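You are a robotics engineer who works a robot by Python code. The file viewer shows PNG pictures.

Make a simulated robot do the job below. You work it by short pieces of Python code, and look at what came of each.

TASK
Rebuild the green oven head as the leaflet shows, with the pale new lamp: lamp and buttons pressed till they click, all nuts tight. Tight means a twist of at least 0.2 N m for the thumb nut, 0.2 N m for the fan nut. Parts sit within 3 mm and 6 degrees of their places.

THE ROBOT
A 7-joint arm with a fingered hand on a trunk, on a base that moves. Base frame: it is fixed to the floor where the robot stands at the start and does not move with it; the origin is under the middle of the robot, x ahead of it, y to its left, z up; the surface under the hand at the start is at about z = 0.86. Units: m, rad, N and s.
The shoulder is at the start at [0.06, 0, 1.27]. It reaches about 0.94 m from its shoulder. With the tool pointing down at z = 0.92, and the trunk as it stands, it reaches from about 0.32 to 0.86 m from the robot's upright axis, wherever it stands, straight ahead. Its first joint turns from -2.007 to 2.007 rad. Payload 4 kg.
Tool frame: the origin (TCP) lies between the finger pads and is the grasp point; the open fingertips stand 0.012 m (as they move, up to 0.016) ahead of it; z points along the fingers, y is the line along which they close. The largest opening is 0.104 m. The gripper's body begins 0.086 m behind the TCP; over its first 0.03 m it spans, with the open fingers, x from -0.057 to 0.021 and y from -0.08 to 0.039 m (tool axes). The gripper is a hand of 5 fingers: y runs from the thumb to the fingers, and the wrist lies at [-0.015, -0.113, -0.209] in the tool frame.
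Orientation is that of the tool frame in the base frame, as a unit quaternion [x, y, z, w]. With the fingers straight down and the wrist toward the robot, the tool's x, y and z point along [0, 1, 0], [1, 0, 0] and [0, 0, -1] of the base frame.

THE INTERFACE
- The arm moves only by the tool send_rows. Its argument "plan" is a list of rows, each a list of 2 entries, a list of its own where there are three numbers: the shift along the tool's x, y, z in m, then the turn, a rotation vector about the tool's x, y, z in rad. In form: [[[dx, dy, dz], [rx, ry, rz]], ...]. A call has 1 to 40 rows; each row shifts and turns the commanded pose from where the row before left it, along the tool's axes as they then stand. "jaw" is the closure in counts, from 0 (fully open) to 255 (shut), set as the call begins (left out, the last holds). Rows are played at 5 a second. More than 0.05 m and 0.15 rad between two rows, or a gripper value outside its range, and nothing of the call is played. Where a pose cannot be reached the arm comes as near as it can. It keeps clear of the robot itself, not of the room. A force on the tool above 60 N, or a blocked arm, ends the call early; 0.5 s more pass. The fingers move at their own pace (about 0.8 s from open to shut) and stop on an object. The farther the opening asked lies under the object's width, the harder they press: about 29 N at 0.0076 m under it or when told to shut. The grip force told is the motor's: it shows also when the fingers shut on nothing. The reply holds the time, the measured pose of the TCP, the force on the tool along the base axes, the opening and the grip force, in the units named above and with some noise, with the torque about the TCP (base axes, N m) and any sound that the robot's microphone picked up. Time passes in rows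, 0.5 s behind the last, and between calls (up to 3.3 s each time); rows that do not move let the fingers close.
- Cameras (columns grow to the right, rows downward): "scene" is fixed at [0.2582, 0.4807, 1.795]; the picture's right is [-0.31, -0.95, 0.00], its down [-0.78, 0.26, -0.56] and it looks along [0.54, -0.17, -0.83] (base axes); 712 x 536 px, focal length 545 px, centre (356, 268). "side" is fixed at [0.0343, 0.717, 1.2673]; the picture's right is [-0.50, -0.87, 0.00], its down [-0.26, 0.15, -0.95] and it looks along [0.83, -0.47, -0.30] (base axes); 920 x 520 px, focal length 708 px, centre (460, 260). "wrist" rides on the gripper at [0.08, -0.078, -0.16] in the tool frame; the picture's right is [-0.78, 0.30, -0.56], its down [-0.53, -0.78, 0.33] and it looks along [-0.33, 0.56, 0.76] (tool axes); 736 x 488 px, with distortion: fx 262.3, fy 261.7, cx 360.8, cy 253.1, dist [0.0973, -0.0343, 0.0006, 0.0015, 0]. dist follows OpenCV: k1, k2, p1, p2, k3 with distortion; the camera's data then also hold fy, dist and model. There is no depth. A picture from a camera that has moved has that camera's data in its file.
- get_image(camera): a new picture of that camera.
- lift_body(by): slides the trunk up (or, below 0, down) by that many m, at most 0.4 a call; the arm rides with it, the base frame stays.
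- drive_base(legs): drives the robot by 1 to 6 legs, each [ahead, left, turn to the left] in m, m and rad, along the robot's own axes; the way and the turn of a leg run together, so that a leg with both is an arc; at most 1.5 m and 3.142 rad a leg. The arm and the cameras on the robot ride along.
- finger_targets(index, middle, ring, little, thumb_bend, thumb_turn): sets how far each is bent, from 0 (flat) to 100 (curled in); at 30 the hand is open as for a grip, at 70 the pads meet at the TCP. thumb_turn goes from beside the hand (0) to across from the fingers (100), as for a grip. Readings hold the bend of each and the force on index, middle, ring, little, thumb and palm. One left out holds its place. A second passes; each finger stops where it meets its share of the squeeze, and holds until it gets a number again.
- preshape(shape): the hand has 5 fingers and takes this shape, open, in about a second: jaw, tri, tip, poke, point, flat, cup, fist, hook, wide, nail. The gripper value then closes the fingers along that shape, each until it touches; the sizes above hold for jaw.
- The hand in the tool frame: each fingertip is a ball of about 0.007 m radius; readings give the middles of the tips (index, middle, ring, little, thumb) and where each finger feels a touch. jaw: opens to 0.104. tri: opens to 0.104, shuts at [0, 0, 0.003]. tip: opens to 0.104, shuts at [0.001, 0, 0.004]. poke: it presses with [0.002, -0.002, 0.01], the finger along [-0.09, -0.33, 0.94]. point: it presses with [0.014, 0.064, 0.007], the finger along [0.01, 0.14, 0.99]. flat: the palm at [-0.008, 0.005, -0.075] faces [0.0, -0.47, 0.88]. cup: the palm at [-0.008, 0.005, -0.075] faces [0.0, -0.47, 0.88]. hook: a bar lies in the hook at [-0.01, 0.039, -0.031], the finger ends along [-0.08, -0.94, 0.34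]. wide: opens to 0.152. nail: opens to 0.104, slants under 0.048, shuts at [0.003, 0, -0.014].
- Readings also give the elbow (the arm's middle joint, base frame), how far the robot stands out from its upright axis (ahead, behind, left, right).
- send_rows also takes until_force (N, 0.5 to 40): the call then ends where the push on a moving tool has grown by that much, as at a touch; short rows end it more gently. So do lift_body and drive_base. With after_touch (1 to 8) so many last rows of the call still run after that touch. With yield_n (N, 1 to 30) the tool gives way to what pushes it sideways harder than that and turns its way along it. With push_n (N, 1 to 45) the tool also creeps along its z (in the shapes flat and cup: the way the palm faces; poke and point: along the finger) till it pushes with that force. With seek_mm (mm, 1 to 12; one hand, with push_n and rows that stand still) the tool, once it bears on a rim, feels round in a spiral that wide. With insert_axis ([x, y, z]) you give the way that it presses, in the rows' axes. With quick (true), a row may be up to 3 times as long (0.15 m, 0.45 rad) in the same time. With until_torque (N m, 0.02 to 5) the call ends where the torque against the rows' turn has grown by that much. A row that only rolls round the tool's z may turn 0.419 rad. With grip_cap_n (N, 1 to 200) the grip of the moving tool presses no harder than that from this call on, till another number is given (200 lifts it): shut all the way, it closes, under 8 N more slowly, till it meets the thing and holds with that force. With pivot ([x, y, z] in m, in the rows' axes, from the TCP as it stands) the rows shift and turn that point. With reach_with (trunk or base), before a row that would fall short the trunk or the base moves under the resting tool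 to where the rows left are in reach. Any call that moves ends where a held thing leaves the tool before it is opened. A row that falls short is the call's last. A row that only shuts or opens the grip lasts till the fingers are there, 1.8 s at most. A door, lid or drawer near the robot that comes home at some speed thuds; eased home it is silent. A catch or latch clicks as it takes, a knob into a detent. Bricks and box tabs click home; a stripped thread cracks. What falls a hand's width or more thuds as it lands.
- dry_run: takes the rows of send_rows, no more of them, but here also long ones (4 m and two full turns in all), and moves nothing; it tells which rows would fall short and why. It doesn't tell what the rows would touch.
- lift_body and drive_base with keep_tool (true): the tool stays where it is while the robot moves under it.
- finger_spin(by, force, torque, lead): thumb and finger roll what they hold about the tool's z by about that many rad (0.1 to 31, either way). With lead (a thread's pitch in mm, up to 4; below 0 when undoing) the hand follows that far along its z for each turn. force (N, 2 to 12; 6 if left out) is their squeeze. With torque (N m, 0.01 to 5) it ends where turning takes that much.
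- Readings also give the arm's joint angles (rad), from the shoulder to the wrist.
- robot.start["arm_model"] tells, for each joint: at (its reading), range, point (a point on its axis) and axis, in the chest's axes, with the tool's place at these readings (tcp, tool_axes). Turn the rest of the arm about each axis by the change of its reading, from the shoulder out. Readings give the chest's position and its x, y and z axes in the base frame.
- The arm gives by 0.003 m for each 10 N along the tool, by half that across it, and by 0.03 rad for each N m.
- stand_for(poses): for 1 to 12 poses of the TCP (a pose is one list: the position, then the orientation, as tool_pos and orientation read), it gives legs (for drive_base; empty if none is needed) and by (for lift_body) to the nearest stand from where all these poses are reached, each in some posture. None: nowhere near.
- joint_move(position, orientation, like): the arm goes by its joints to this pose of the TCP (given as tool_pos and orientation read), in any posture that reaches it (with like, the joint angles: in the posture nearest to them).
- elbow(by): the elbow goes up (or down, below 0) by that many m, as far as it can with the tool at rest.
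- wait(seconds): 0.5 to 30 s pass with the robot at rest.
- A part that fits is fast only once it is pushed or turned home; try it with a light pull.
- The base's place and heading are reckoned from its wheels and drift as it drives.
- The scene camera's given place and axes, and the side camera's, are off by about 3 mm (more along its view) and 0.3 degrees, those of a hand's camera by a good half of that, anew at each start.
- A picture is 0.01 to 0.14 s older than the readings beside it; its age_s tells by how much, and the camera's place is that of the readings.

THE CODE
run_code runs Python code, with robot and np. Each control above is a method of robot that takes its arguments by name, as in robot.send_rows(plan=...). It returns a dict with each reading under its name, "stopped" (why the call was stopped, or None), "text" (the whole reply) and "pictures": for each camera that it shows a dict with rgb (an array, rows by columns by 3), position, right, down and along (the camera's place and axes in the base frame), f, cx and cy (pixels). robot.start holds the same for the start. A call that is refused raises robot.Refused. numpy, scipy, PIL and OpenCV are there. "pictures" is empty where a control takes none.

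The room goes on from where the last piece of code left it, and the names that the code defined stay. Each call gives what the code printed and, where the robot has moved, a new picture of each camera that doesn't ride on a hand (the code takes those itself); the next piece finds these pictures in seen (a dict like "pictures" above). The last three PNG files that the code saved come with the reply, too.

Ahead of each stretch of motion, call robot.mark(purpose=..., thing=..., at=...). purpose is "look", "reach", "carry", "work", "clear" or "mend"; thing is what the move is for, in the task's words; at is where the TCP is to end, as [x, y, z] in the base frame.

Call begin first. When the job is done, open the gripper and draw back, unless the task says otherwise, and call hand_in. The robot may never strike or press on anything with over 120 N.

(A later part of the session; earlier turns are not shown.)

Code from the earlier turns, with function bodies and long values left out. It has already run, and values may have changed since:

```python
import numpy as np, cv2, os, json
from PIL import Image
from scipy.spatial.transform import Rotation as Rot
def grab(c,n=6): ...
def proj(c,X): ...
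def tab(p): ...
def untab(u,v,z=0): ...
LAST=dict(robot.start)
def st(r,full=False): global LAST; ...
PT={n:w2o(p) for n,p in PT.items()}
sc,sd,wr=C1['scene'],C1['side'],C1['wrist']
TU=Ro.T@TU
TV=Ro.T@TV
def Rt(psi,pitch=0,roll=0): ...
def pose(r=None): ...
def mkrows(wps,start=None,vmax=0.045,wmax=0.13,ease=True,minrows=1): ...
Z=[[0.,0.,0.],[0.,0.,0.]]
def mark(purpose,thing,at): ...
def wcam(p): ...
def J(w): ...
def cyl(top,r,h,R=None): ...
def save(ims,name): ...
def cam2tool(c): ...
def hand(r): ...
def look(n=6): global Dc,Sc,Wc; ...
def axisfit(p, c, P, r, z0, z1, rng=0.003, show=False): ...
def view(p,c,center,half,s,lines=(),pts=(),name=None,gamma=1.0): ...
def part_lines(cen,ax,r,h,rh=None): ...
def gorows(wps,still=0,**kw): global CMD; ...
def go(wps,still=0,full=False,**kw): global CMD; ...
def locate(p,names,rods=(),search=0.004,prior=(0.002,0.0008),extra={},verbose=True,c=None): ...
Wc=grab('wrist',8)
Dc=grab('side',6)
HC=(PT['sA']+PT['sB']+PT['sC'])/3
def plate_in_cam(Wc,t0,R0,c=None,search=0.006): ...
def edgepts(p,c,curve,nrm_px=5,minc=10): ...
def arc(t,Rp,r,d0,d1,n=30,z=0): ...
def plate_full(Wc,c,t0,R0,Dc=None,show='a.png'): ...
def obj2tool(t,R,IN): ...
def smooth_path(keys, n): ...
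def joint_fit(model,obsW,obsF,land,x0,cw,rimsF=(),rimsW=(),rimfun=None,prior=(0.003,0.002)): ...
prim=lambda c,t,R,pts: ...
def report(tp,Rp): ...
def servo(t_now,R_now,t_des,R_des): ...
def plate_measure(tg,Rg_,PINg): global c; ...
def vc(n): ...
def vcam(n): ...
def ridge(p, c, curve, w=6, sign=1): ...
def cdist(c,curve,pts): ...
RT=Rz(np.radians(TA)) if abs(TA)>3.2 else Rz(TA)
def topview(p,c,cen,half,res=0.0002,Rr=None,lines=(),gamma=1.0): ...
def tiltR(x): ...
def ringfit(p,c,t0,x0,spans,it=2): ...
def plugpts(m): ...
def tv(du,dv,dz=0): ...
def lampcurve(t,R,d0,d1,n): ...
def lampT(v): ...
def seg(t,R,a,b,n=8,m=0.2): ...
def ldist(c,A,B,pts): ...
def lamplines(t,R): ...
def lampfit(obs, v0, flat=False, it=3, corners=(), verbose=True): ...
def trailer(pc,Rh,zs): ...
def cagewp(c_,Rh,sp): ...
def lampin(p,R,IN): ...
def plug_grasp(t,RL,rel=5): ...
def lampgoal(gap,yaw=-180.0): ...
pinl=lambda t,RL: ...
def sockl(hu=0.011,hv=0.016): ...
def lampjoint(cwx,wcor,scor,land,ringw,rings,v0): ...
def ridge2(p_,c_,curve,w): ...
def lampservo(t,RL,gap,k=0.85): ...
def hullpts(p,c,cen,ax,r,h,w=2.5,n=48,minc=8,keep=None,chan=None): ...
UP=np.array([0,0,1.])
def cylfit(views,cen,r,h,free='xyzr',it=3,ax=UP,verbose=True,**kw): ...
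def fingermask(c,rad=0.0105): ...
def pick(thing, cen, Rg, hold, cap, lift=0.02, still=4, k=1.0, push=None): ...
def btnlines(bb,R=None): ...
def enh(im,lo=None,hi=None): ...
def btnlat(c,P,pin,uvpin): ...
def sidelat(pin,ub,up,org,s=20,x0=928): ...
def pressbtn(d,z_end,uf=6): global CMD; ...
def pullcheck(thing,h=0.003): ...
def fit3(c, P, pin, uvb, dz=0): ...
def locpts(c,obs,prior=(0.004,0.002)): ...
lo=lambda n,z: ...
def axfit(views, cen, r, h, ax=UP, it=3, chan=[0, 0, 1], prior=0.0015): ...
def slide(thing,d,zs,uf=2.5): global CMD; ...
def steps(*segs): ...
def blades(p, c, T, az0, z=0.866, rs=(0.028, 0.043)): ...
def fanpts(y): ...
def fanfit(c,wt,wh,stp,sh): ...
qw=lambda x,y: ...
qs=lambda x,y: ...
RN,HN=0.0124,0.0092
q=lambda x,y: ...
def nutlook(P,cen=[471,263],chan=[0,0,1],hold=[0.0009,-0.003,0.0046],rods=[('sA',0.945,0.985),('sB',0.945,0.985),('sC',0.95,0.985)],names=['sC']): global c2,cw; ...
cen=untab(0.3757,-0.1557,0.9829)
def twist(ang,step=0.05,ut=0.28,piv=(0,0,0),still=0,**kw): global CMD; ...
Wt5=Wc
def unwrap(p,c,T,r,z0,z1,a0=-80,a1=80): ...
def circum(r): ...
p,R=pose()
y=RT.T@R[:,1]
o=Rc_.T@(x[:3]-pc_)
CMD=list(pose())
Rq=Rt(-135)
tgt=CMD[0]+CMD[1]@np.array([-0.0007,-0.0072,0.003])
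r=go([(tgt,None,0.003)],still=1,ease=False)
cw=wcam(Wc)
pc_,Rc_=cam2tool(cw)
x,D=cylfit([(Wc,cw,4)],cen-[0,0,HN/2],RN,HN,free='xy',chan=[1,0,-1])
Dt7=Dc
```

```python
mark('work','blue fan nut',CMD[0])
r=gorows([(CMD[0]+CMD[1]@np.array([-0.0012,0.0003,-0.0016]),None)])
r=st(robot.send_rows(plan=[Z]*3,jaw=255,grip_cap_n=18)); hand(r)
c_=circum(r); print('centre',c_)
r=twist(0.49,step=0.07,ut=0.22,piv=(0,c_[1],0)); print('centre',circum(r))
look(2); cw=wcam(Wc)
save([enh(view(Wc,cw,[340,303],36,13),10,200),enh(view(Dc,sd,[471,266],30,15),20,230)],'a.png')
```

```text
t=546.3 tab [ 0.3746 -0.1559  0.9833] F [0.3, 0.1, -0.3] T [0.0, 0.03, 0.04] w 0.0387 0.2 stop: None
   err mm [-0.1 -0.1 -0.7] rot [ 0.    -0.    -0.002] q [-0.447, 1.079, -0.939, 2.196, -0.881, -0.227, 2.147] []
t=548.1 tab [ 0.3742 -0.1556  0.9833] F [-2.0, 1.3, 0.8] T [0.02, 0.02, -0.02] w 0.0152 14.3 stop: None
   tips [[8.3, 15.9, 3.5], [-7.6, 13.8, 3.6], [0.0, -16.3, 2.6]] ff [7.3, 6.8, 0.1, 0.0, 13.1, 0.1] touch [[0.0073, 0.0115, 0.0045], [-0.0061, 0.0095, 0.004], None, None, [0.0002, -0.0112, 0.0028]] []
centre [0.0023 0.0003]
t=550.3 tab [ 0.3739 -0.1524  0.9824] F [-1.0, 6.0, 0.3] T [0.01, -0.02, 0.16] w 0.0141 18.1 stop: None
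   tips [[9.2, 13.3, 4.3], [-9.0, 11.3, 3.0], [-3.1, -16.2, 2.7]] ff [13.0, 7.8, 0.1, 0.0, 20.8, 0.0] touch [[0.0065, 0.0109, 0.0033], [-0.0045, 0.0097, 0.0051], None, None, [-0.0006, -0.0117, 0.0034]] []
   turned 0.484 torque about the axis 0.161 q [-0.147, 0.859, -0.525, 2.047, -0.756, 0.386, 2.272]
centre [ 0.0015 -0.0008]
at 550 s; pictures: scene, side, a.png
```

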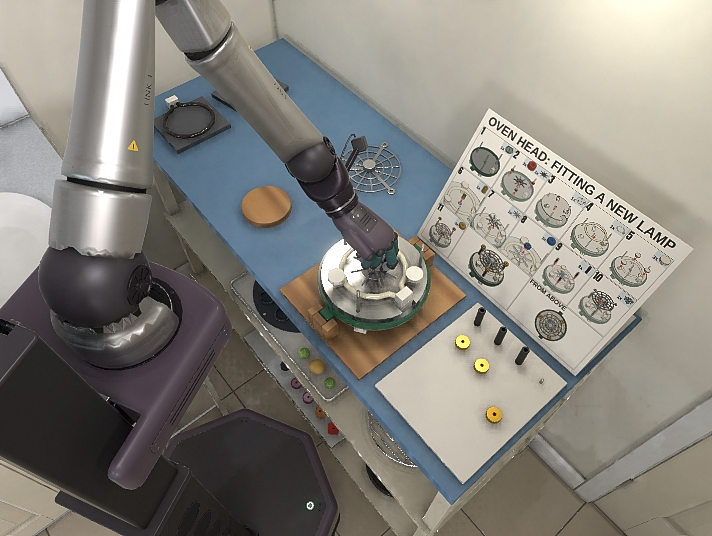

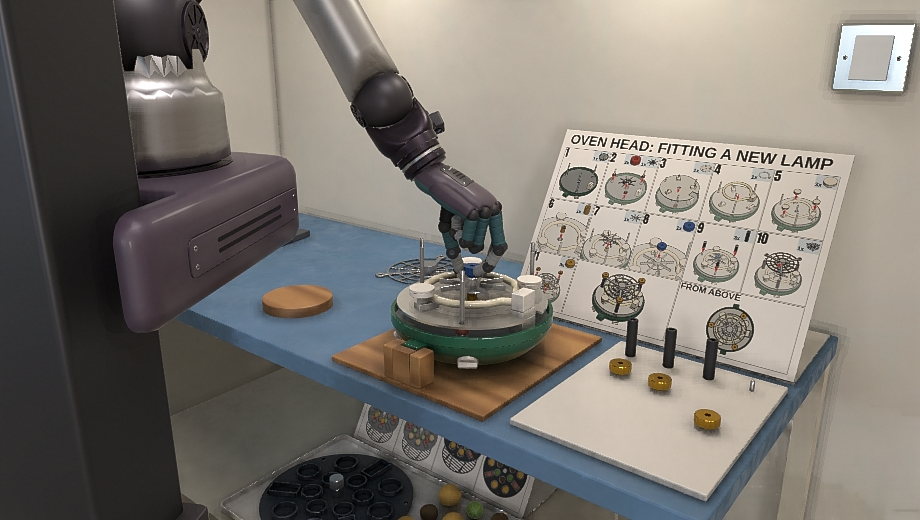

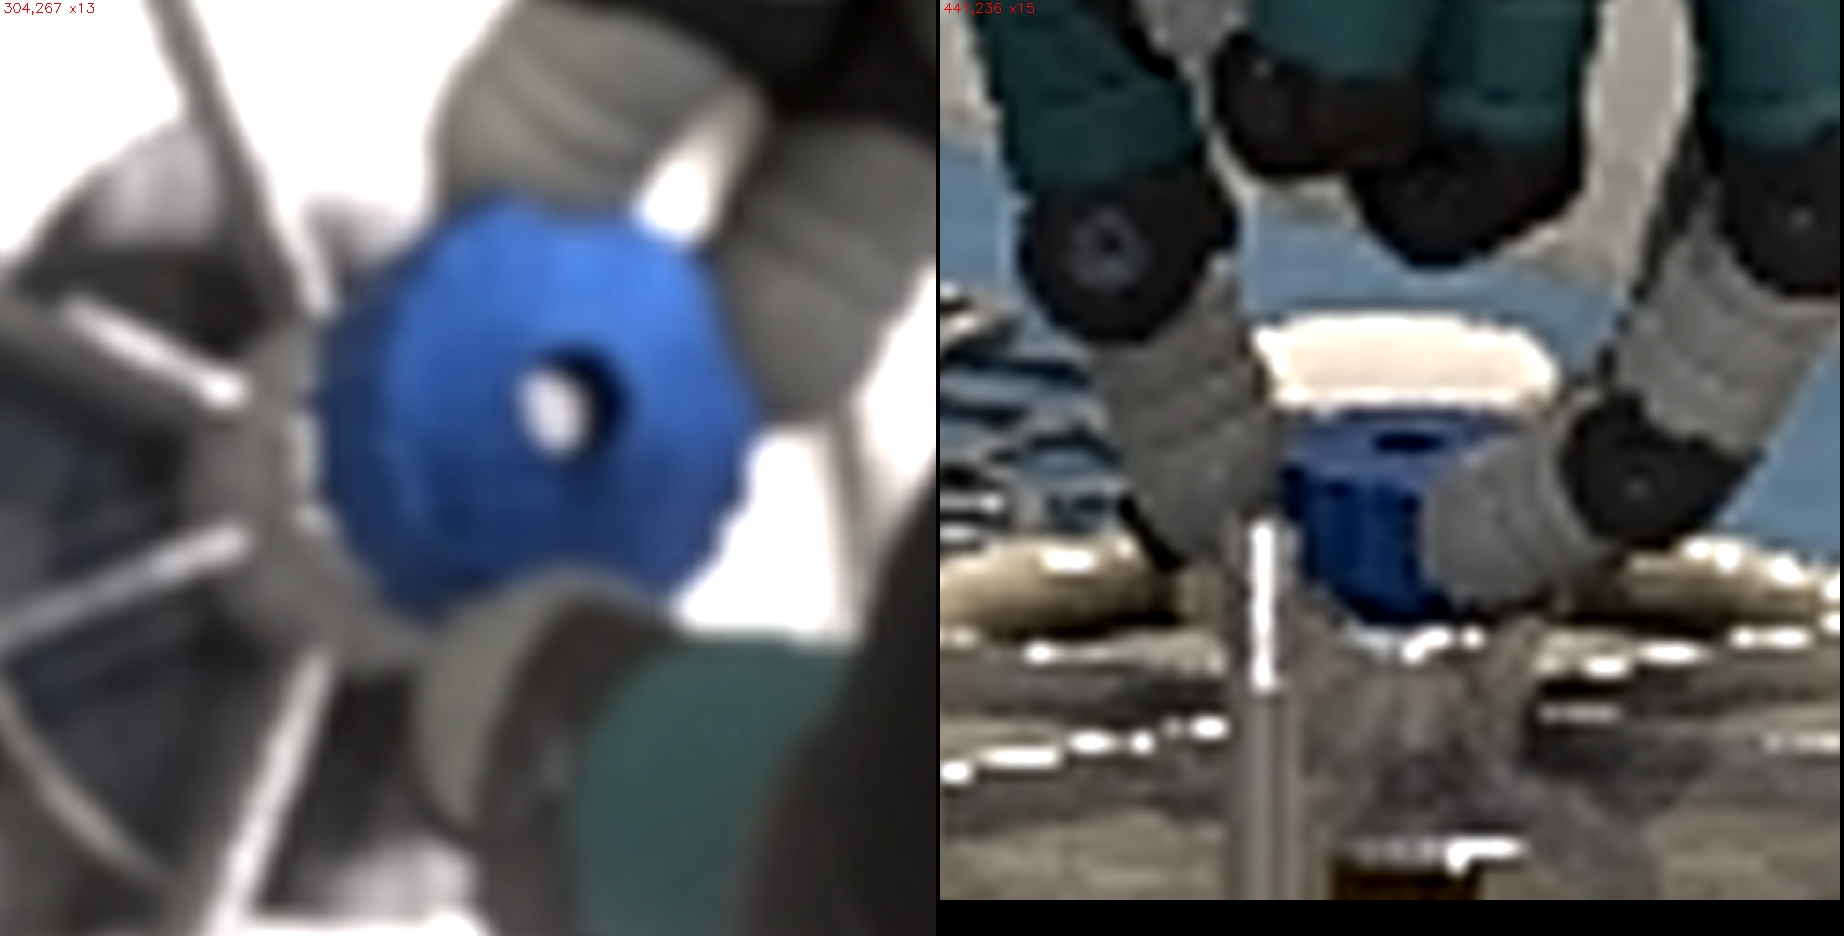

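```python
def flutes(p,c,T,a0,a1,r0=0.0122,ns=range(12,30),show=False):
    # outline radius of the nut's top edge against the table-frame angle
    A=np.radians(np.arange(a0,a1,1.0)); rr=np.arange(r0-0.002,r0+0.002,0.00005)
    E=np.stack([np.cos(A),np.sin(A),0*A],1)@RT.T
    G=T+E[:,None,:]*rr[None,:,None]; uv=proj(c,G)-0.5
    im=cv2.remap(p['f32'],uv[...,0].astype(np.float32),uv[...,1].astype(np.float32),cv2.INTER_CUBIC)[...,0]
    lo=im[:,:8].mean(1); hi=im[:,-8:].mean(1); f=np.clip((im-lo[:,None])/(hi-lo)[:,None],0,1); rad=rr[-1]-f.sum(1)*0.00005
    out=[]
    for n in ns:
        X=np.stack([np.cos(n*A),np.sin(n*A)]+[(A-A.mean())**k for k in range(3)],1); b=np.linalg.lstsq(X,rad,rcond=None)[0]
        out.append((n,round(np.hypot(b[0],b[1])*1e3,3),round(np.degrees(np.arctan2(b[1],b[0]))/n,1),round(np.std(X@b-rad)*1e3,3)))
    return out,rad,hi-lo
def nuttop(p,c,z=0.9829):
    x,D=cylfit([(p,c,4)],cen*[1,1,0]+[0,0,z-HN/2],RN,HN,free='xy',chan=[1,0,-1],verbose=False); return x[:3]+[0,0,HN/2]
Wa,ca=Wc,cw
Ta=nuttop(Wa,ca); print(tab(Ta))
save([enh(topview(Wa,ca,Ta,0.018,0.00004),10,255),enh(topview(Wt5,wcam(Wt5),nuttop(Wt5,wcam(Wt5)),0.018,0.00004),10,255)],'a.png')
o,rad,con=flutes(Wa,ca,Ta,75,140); print(o); print(np.round(rad*1e3,2)[::2]); print(np.round(con)[::4])
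```

```text
[ 0.3737 -0.1553  0.9829]
[(12, np.float64(0.088), np.float64(-12.5), np.float64(0.189)), (13, np.float64(0.155), np.float64(-1.2), np.float64(0.169)), (14, np.float64(0.211), np.float64(7.0), np.float64(0.138)), (15, np.float64(0.237), np.float64(-10.0), np.float64(0.111)), (16, np.float64(0.241), np.float64(-2.3), np.float64(0.105)), (17, np.float64(0.221), np.float64(4.3), np.float64(0.126)), (18, np.float64(0.173), np.float64(9.9), np.float64(0.158)), (19, np.float64(0.108), np.float64(-4.2), np.float64(0.183)), (20, np.float64(0.043), np.float64(1.2), np.float64(0.196)), (21, np.float64(0.009), np.float64(-1.9), np.float64(0.198)), (22, np.float64(0.041), np.float64(2.9), np.float64(0.196)), (23, np.float64(0.051), np.float64(7.4), np.float64(0.195)), (24, np.float64(0.04), np.float64(-3.5), np.float64(0.196)), (25, np.float64(0.016), np.float64(1.0), np.float64(0.197)), (26, np.float64(0.014), np.float64(-2.8), np.float64(0.198)), (27, np.float64(0.037), np.float64(1.5), np.float64(0.196)), (28, np.float64(0.049), np.float64(5.2), np.float64(0.195)), (29, np.float64(0.048), np.float64(-3.9), np.float64(0.195))]
[11.16 11.28 11.38 11.45 11.5  11.56 11.57 11.56 11.54 11.47 11.37 11.26 11.24 11.29 11.4  11.52 11.59 11.64 11.62 11.57 11.5  11.42 11.38 11.41 11.52 11.71
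 11.91 12.2  12.34 12.66 12.68 12.75 12.6 ]
[114. 162. 185. 193. 184. 165. 163. 179. 198. 198. 184. 171. 168. 149.  72.  16.  14.]
at 550 s; pictures: a.png
```

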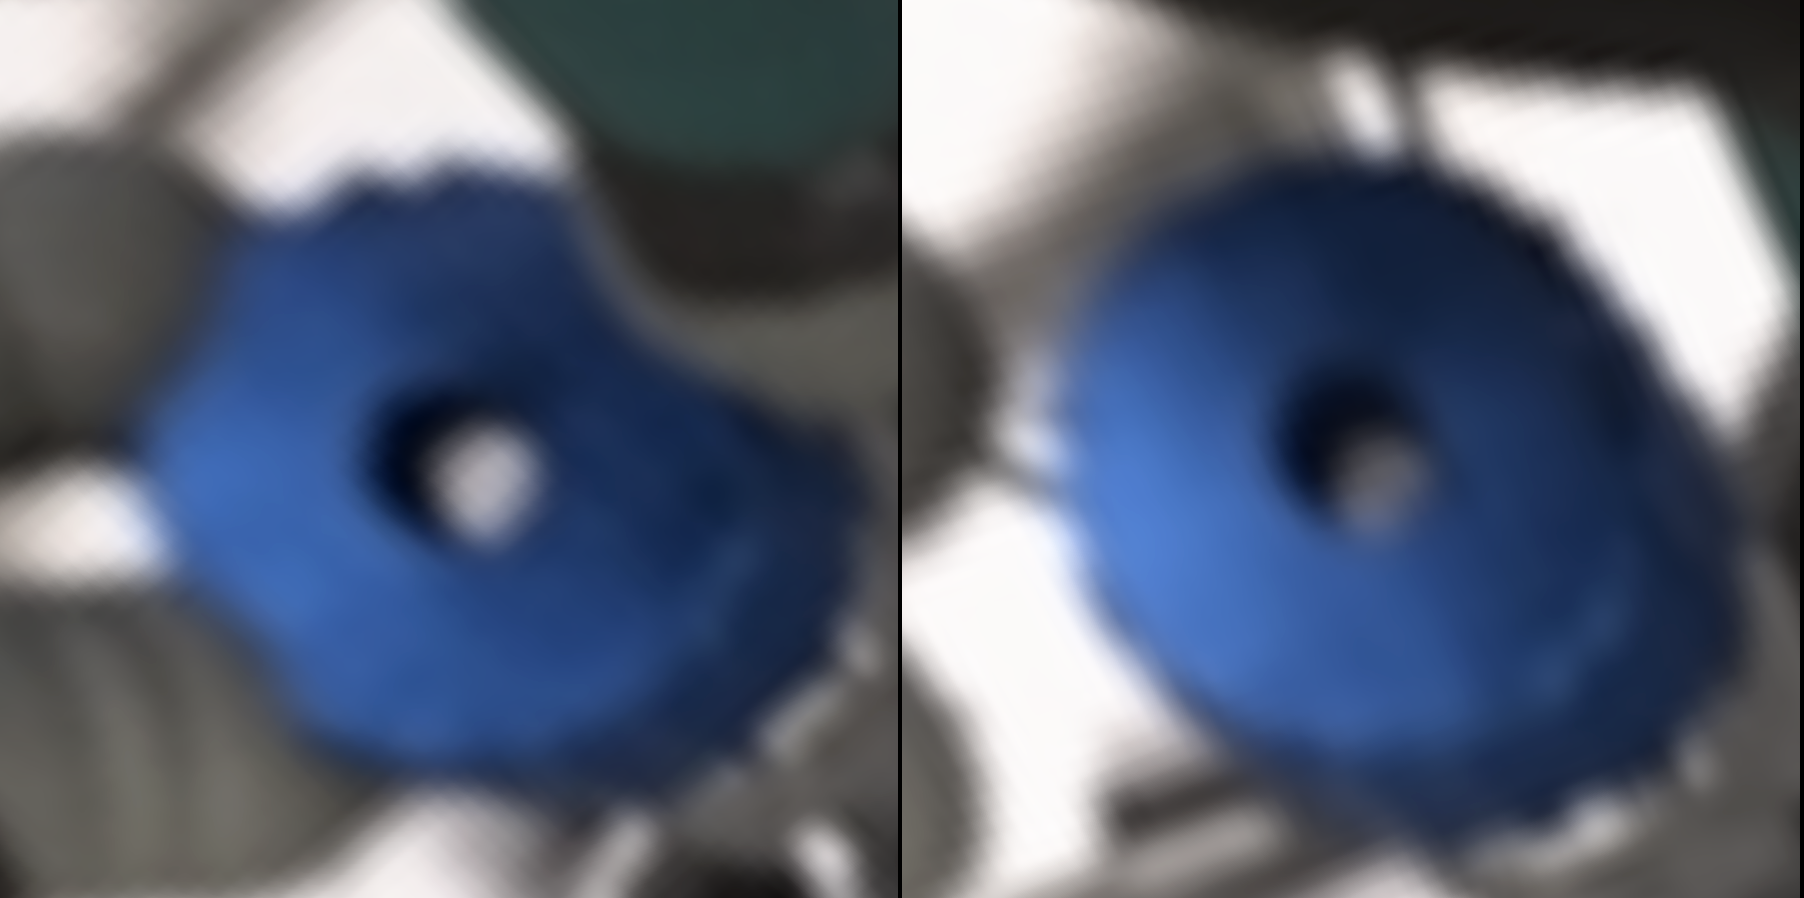

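```python
r=gorows([(CMD[0],None),(CMD[0]+CMD[1]@np.array([0.0022,-0.0003,0]),None)],jaw=J(0.034))
look(); Dt8=Dc; cw=wcam(Wc); pc_,Rc_=cam2tool(cw)
x,D=cylfit([(Wc,cw,4)],cen-[0,0,HN/2],RN,HN,free='xy',chan=[1,0,-1]); o=Rc_.T@(x[:3]-pc_); print(o)
save([enh(view(D_,sd,[472,269],(12,9),25),0,140) for D_ in (Dt7,Dt8)],'b.png')
save([enh(view(Wc,cw,[340,303],36,13),10,200),enh(view(Dc,sd,[471,266],30,15),20,230)],'a.png')
```

```text
t=553.0 tab [ 0.3748 -0.1577  0.9826] F [-0.4, 0.0, -0.6] T [-0.04, 0.04, -0.03] w 0.0333 0.0 stop: None
   err mm [-1.1 -0.1 -1.4] rot [ 0.002 -0.004  0.004] q [-0.143, 0.855, -0.52, 2.035, -0.747, 0.398, 2.26] []
   cyl [ 0.3745 -0.1558  0.9783] r,h [12.4  9.2] rms 0.54 [43]
[-0.0006 -0.0005  0.0048]
at 553 s; pictures: scene, side, b.png, a.png
```

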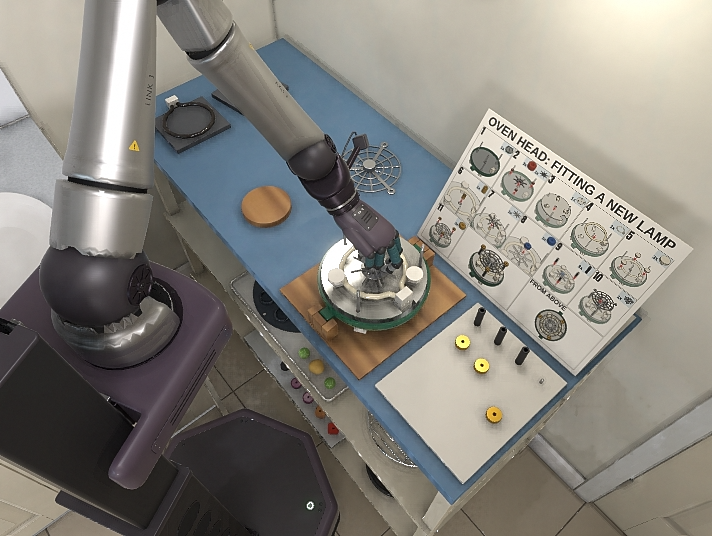

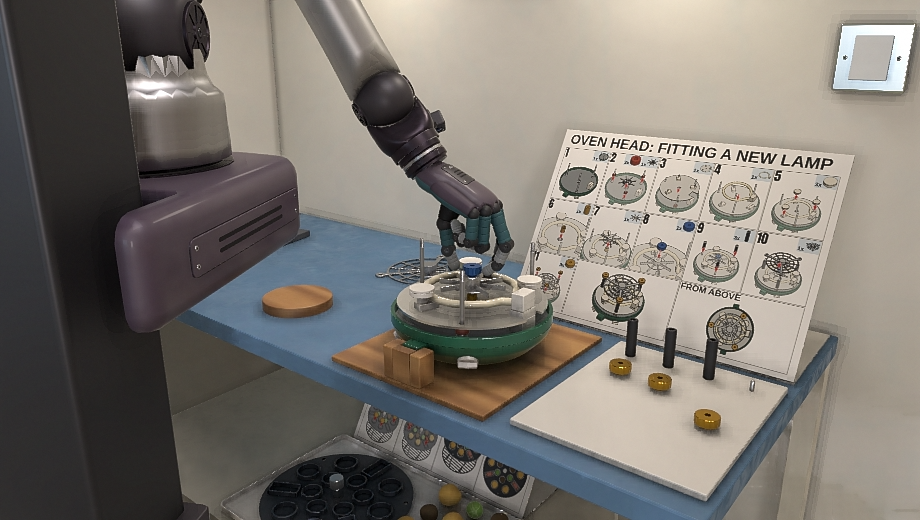

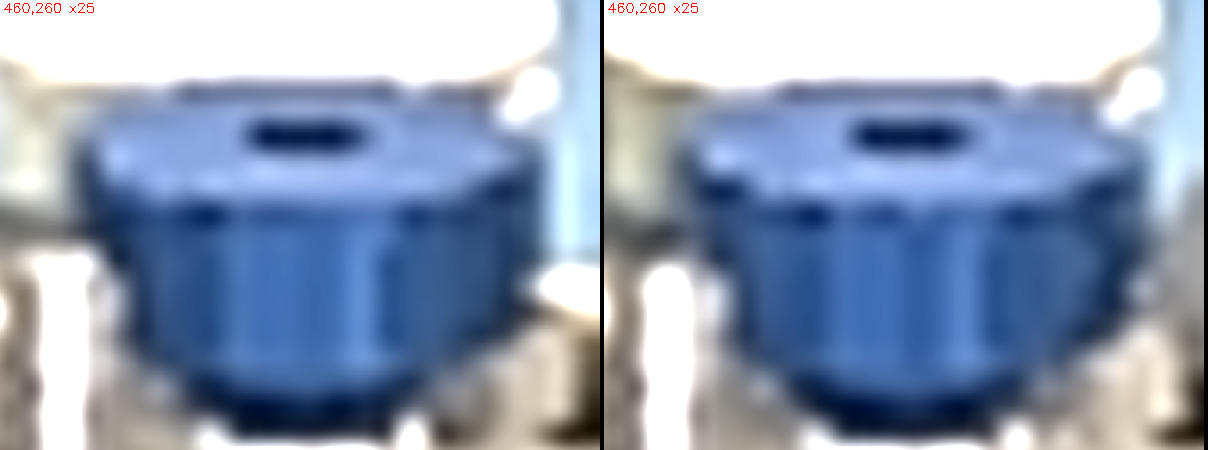

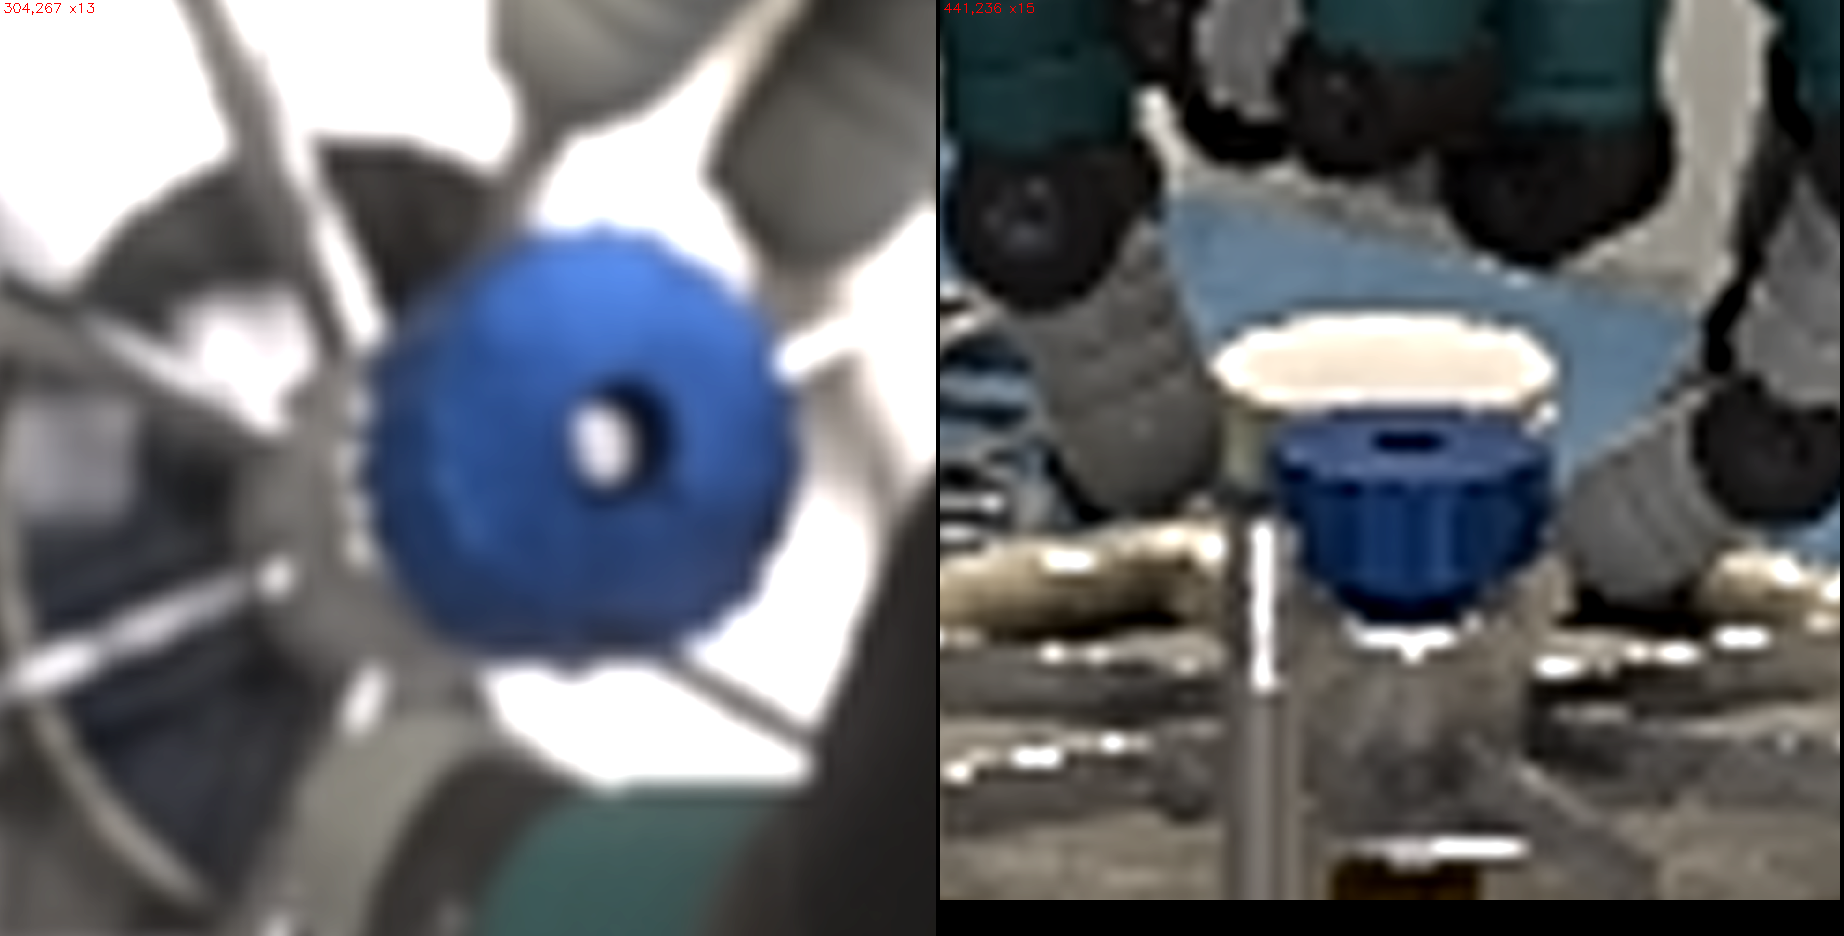

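```python
import inspect
mark('work','fan nut',CMD[0])
r=st(robot.send_rows(plan=[Z]*3,jaw=255,grip_cap_n=24)); hand(r)
T0=np.array(r['wrist_torque']); print('T0',T0)
r=twist(0.45,step=0.08,ut=0.23,piv=(0,0.006,0))
print(r['text'])
```

```text
t=554.5 tab [ 0.3765 -0.1578  0.9834] F [1.2, 0.1, 0.1] T [-0.01, 0.04, 0.04] w 0.0136 24.2 stop: None
   tips [[9.3, 11.9, 3.9], [-8.5, 16.2, 3.8], [-0.3, -14.6, 3.3]] ff [9.9, 12.0, 0.1, 0.0, 22.2, 0.0] touch [[0.0059, 0.0091, 0.0041], [-0.008, 0.011, 0.0043], None, None, [0.0004, -0.0116, 0.0028]] []
T0 [-0.01  0.04  0.04]
t=556.5 tab [ 0.8351 -0.0966  0.9429] F [0.3, -0.2, 0.3] T [-0.02, -0.01, 0.2] w 0.013 23.4 stop: None
   tips [[9.0, 10.6, 4.0], [-12.1, 15.8, 4.0], [-5.5, -14.9, 2.3]] ff [15.5, 11.8, 0.0, 0.0, 22.5, 0.0] touch [[0.0063, 0.0082, 0.0025], [-0.0098, 0.0122, 0.004], None, None, [-0.004, -0.0097, 0.0015]] []
   turned 0.445 torque about the axis 0.198 q [-0.03, 0.883, -0.412, 1.859, -0.44, 0.728, 2.307]
time: 556.5
tool_pos: [0.8006, 0.2629, 0.9829]
orientation: [0.787, -0.617, 0.005, 0.004]
ft_force: [0.3, -0.2, 0.3]
wrist_torque: [-0.02, -0.01, 0.2]
grip_width: 0.013
finger_force: 23.4
shape: tri
bend: [68.0, 64.0, 100.0, 100.0, 64.0, 100.0]
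finger forces: [15.5, 11.8, 0.0, 0.0, 22.5, 0.0]
fingertips: [[0.009, 0.0106, 0.004], [-0.0121, 0.0158, 0.004], [-0.0243, -0.0044, -0.0649], [-0.0373, -0.0052, -0.0714], [-0.0055, -0.0149, 0.0023]]
touch: [[0.0063, 0.0082, 0.0025], [-0.0098, 0.0122, 0.004], -, -, [-0.004, -0.0097, 0.0015]]
joint angles: [-0.03, 0.883, -0.412, 1.859, -0.44, 0.728, 2.307]
elbow: [0.8939, 0.4892, 1.4903]
joints allow a turn about the tool's z of: [2.269, -6.283]
trunk travel left (down, up): [-0.851, 0.139]
robot x, y, heading: [0.634, 0.6925, -0.696]
stands out: [0.511, 0.276, 0.276, 0.276]
chest position: [0.6354, 0.6898, 1.2715]
chest axes: [[0.7705, -0.6374, -0.0017], [0.6374, 0.7705, -0.0003], [0.0015, -0.0008, 1.0]]
at 556 s; pictures: scene, side
```

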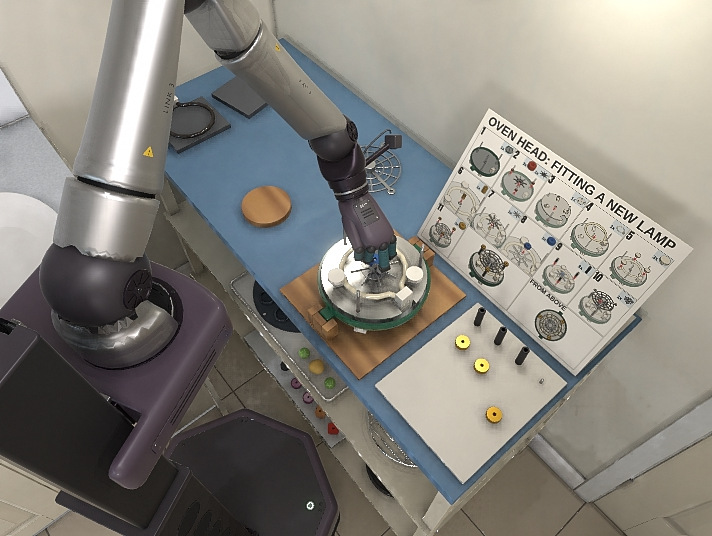

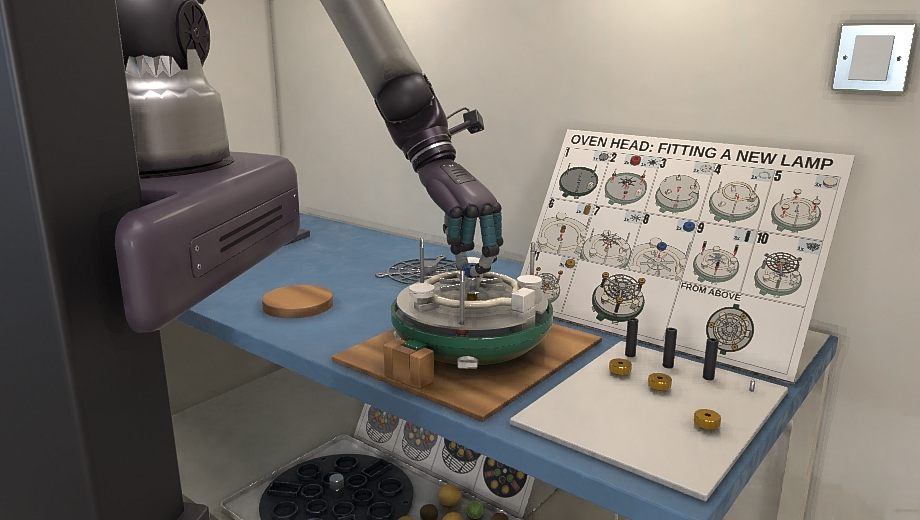

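```python
kn={'sA':(0.4634,-0.1567),'sB':(0.3305,-0.2316),'sC':(0.3311,-0.0793),'tube1':(0.1923,-0.263),'tube2':(0.1402,-0.2627),'tube3':(0.0881,-0.2625),'g1':(0.6937,-0.3036),'g2':(0.6802,-0.4575),'g3':(0.5534,-0.3669)}
es=np.array([PT[k]*[1,1,0]-v[0]*TU-v[1]*TV for k,v in kn.items()]); print(es)
T0=np.median(es,axis=0); print(T0, tab(HC) if 'HC' in globals() else None)
Dt9=grab('side',8); Wt9=grab('wrist',6)
```

```text
[[0.3916 0.2718 0.    ]
 [0.3917 0.2718 0.    ]
 [0.3916 0.2718 0.    ]
 [0.3921 0.2715 0.    ]
 [0.392  0.2715 0.    ]
 [0.3921 0.2718 0.    ]
 [0.3916 0.2718 0.    ]
 [0.3916 0.2718 0.    ]
 [0.3917 0.2718 0.    ]]
[0.3917 0.2718 0.    ] [ 0.3749 -0.1559  1.0041]
at 556 s; pictures: none, as the robot has not moved
```

```python
T0=np.array([0.39165,0.2718,0.0])
cN=untab(0.3745,-0.156,0.976)
save([enh(view(Dt8,sd,cN,22,12)),enh(view(Dt9,sd,cN,22,12)),view(Wt9,wcam(Wt9),cN,50,5.3)],'a.png')
```

```text
at 556 s; pictures: a.png
```

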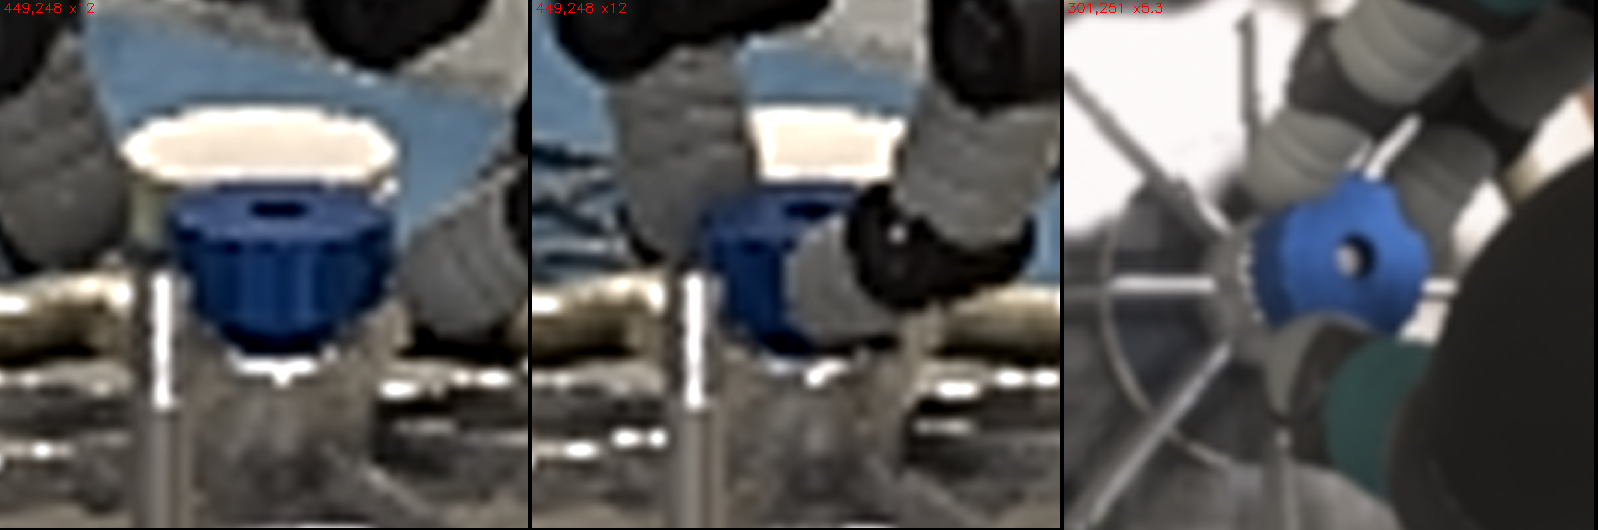

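```python
r=twist(0.18,step=0.06,ut=0.12,piv=(0,0.004,0),still=2)
print(r['text'][:400])
```

```text
t=558.1 tab [ 0.3692 -0.1603  0.9846] F [-11.3, -3.7, 0.8] T [-0.01, 0.04, 0.08] w 0.0058 24.2 stop: None
   tips [[8.2, 9.5, 4.4], [-10.7, 11.1, 4.4], [9.8, 2.8, -3.0]] ff [0.0, 10.9, 0.0, 0.0, 0.1, 0.0] touch [None, [-0.0088, 0.0076, 0.0037], None, None, None] []
   turned 0.194 torque about the axis 0.067 q [0.033, 0.902, -0.377, 1.782, -0.356, 0.855, 2.367]
time: 558.1
tool_pos: [0.794, 0.2613, 0.9846]
orientation: [0.723, -0.69, 0.002, 0.002]
ft_force: [-11.3, -3.7, 0.8]
mean force: [-10.77, -2.89, -0.38]
wrist_torque: [-0.01, 0.04, 0.08]
grip_width: 0.0058
finger_force: 24.2
shape: tri
bend: [68.0, 68.0, 100.0, 100.0, 72.0, 98.0]
finger forces: [0.0, 10.9, 0.0, 0.0, 0.1, 0.0]
fingertips: [[0.0082, 0.0095, 0.0044], [-0.0107, 0.0111, 0.0044], [-0.024
at 558 s; pictures: scene, side
```

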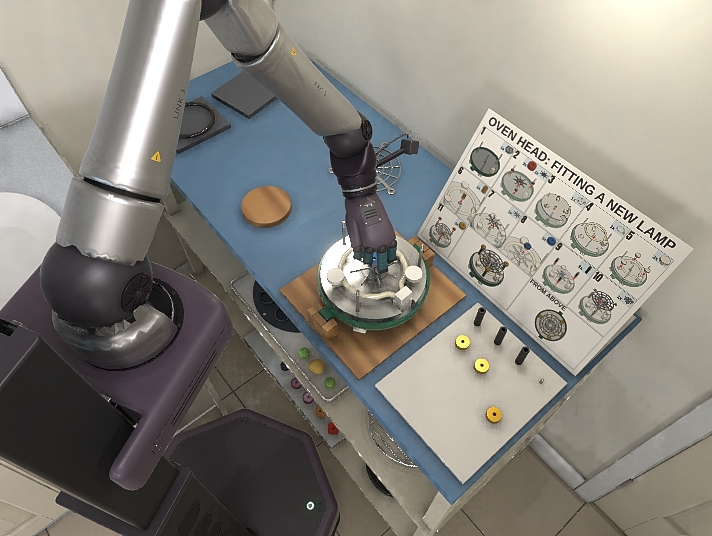

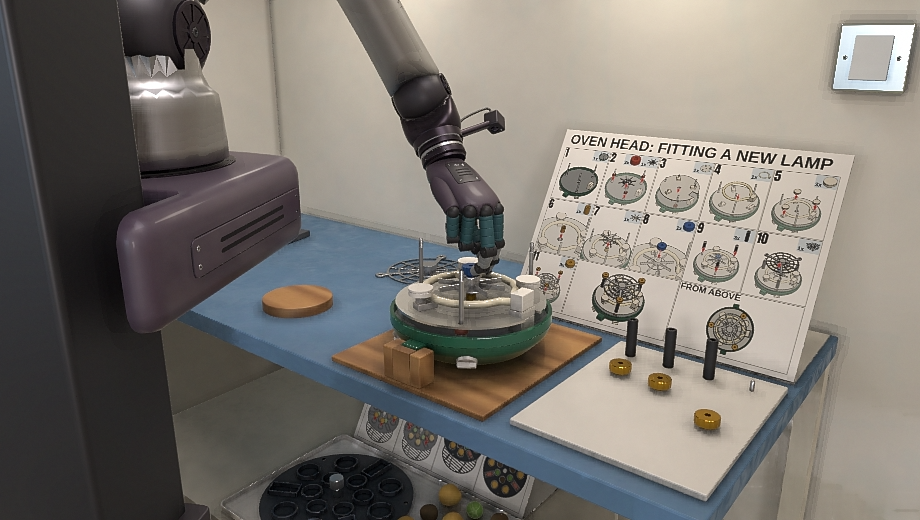

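```python
print(tab(CMD[0]), Rot.from_matrix(CMD[1]).as_euler('zyx',degrees=True))
p0=CMD[0].copy(); top=untab(0.3745,-0.157,1.012)
mark('clear','fan nut',top)
rows,end=mkrows([(p0+[0,0,0.01],None,0.012),(top,Rt(-175),0.02)])
r=st(robot.send_rows(plan=[Z]*2+rows,jaw=J(0.04))); CMD=list(end); hand(r)
Dt10=grab('side',8); Wt10=grab('wrist',6)
save([enh(view(Dt7,sd,cN,22,12)),enh(view(Dt8,sd,cN,22,12)),enh(view(Dt10,sd,cN,22,12))],'a.png')
```

```text
[ 0.3758 -0.1614  0.9841] [ 87.0151  -0.1362 179.3259]
t=561.9 tab [ 0.3742 -0.1564  1.0126] F [0.0, -0.8, -0.6] T [-0.02, 0.0, 0.01] w 0.0399 0.1 stop: None
   tips [[9.3, 27.5, 4.1], [-9.4, 27.5, 3.2], [-0.1, -28.9, 3.9]] ff [0.1, 0.0, 0.0, 0.0, 0.0, 0.0] touch None []
at 562 s; pictures: scene, side, a.png
```

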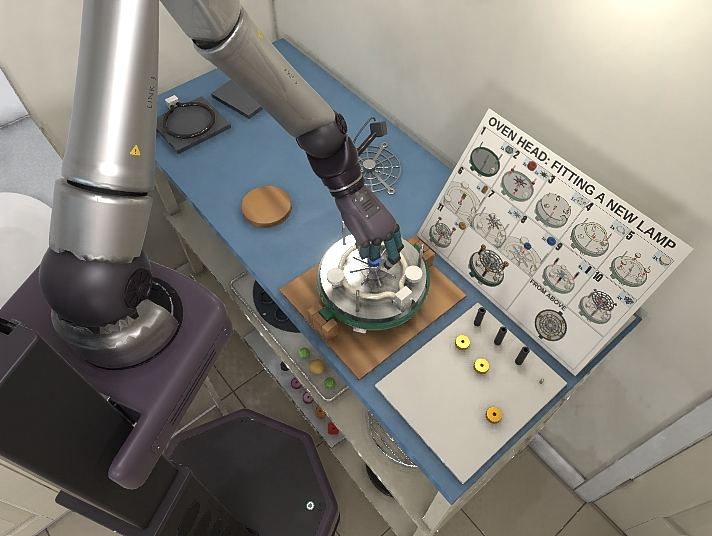

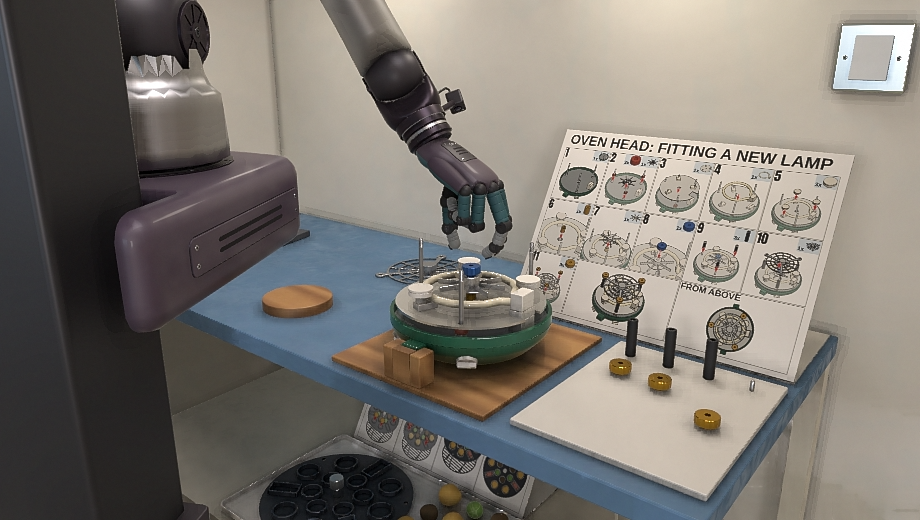

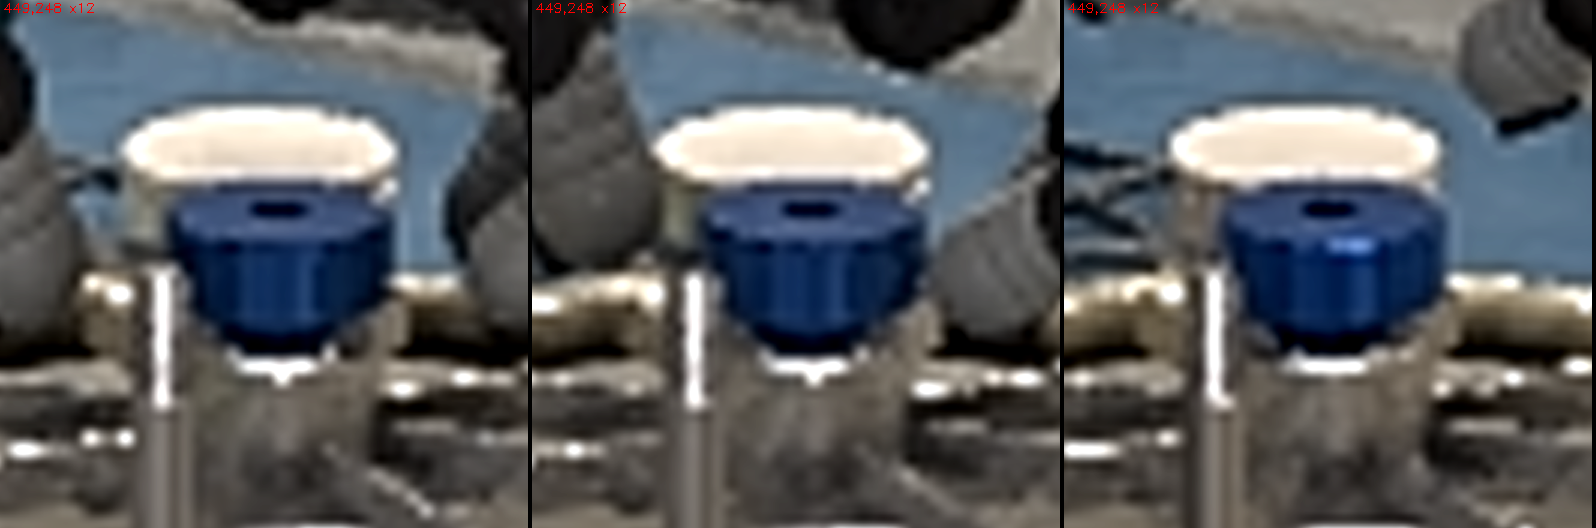

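```python
def prof(D):
    im=view(D,sd,cN,22,12).astype(float)
    b=im[...,2]-im[...,0]
    top=b[200:225].mean(0); xs=np.where(top[120:440]>45)[0]+120
    # hole centre
    h=im[200:218,200:340].sum(2).mean(0); w=np.clip(np.percentile(h,70)-h-40,0,None); hx=200+(w*np.arange(140)).sum()/w.sum()
    return im,hx
out=[]
for D in [Dt7,Dt8,Dt10]:
    im,hx=prof(D); print(hx)
    M=np.float32([[1,0,150-hx],[0,1,-170]]); c=cv2.warpAffine(im.astype(np.float32),M,(300,190))
    g=c[...,2]; out.append(np.clip((c-[0,10,30])*2.6,0,255).astype(np.uint8))
    print(np.round(c[100:140,50:250:8,2].mean(0)).astype(int))
Image.fromarray(cv2.resize(np.vstack(out),None,fx=2,fy=2)).save('a.png')
```

```text
277.9628893631184
[113  95  61  55  72  73  72  75  92 102 100 101  98  94  97 108 114  91  77  80  79  74  67  61  53]
278.0600940795717
[115 103  68  61  77  77  76  79  93 100  99 101  95  88  93 105 110  88  77  80  79  78  75  64  53]
264.35426181483035
[117 104  79  69  81  84  82  81  92 103 103 102  97  92  92 101 114 120 110  91  89  92  89  88  84]
at 562 s; pictures: a.png
```

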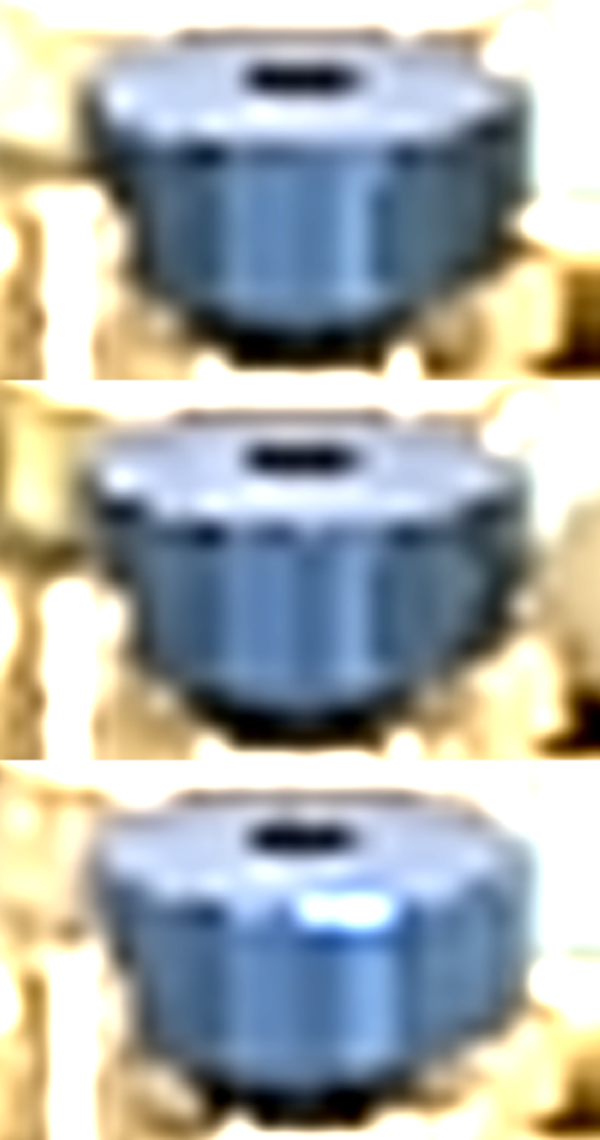

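```python
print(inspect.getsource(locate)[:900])
look(8); cw=wcam(Wc)
print('cam tcp',tab(cam2tool(cw)[0]))
for n in ['sA','sB','sC']:
    ms=[]
    for nm,p,c in [('side',Dc,sd),('scene',Sc,sc),('wrist',Wc,cw)]:
        try:
            o,l,rr=axisfit(p,c,PT[n],0.0028,0.965,0.99,0.003); ms.append((o,l)); print(n,nm,round(o*1e3,2),np.round(l@RT,2),round(rr*1e3,2))
        except Exception as e: print(n,nm,e)
for n in ['tube1','tube2','tube3']:
    for nm,p,c in [('side',Dc,sd),('scene',Sc,sc)]:
        o,l,rr=axisfit(p,c,PT[n],0.0066,0.875,0.912,0.003); print(n,nm,round(o*1e3,2),np.round(l@RT,2),round(rr*1e3,2))
Image.fromarray(view(Wc,cw,[368,244],(368,244),2,pts=[PT[n] for n in ['sA','sB','sC']])).save('a.png')
L=sum([cyl(PT[n],0.0066,0.05) for n in ['tube1','tube2','tube3']],[])
save([view(Dc,sd,PT['tube2']-[0,0,0.02],(60,45),8,lines=L),view(Sc,sc,PT['tube2']-[0,0,0.02],(45,45),8,lines=L)],'b.png')
```

```text
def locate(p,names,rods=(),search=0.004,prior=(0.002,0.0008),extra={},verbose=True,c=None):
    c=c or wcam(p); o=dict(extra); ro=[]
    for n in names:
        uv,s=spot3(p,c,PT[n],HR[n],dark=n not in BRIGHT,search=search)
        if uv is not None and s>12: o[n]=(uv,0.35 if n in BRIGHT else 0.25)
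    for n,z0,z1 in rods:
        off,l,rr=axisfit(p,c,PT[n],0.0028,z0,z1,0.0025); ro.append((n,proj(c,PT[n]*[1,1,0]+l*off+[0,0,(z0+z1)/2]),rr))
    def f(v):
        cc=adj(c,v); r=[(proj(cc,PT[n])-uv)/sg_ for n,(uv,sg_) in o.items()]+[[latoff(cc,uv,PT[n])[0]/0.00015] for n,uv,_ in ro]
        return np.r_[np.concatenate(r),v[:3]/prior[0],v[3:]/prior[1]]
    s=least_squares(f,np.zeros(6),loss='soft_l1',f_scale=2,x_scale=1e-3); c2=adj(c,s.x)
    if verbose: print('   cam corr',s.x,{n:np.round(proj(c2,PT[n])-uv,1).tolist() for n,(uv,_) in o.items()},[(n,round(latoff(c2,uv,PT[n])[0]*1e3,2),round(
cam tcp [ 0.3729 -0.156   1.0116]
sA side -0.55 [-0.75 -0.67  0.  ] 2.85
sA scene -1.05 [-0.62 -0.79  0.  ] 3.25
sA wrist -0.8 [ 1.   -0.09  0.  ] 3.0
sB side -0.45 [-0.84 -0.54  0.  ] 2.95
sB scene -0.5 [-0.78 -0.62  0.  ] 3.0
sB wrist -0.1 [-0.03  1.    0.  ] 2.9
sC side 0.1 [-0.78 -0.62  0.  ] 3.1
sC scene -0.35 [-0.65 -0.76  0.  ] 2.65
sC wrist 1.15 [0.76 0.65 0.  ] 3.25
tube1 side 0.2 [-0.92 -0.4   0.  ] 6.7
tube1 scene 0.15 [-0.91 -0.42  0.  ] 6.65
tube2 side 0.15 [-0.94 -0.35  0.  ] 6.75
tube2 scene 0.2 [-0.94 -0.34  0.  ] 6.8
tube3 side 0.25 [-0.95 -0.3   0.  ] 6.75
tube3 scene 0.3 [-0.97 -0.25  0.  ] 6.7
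at 562 s; pictures: a.png, b.png
```

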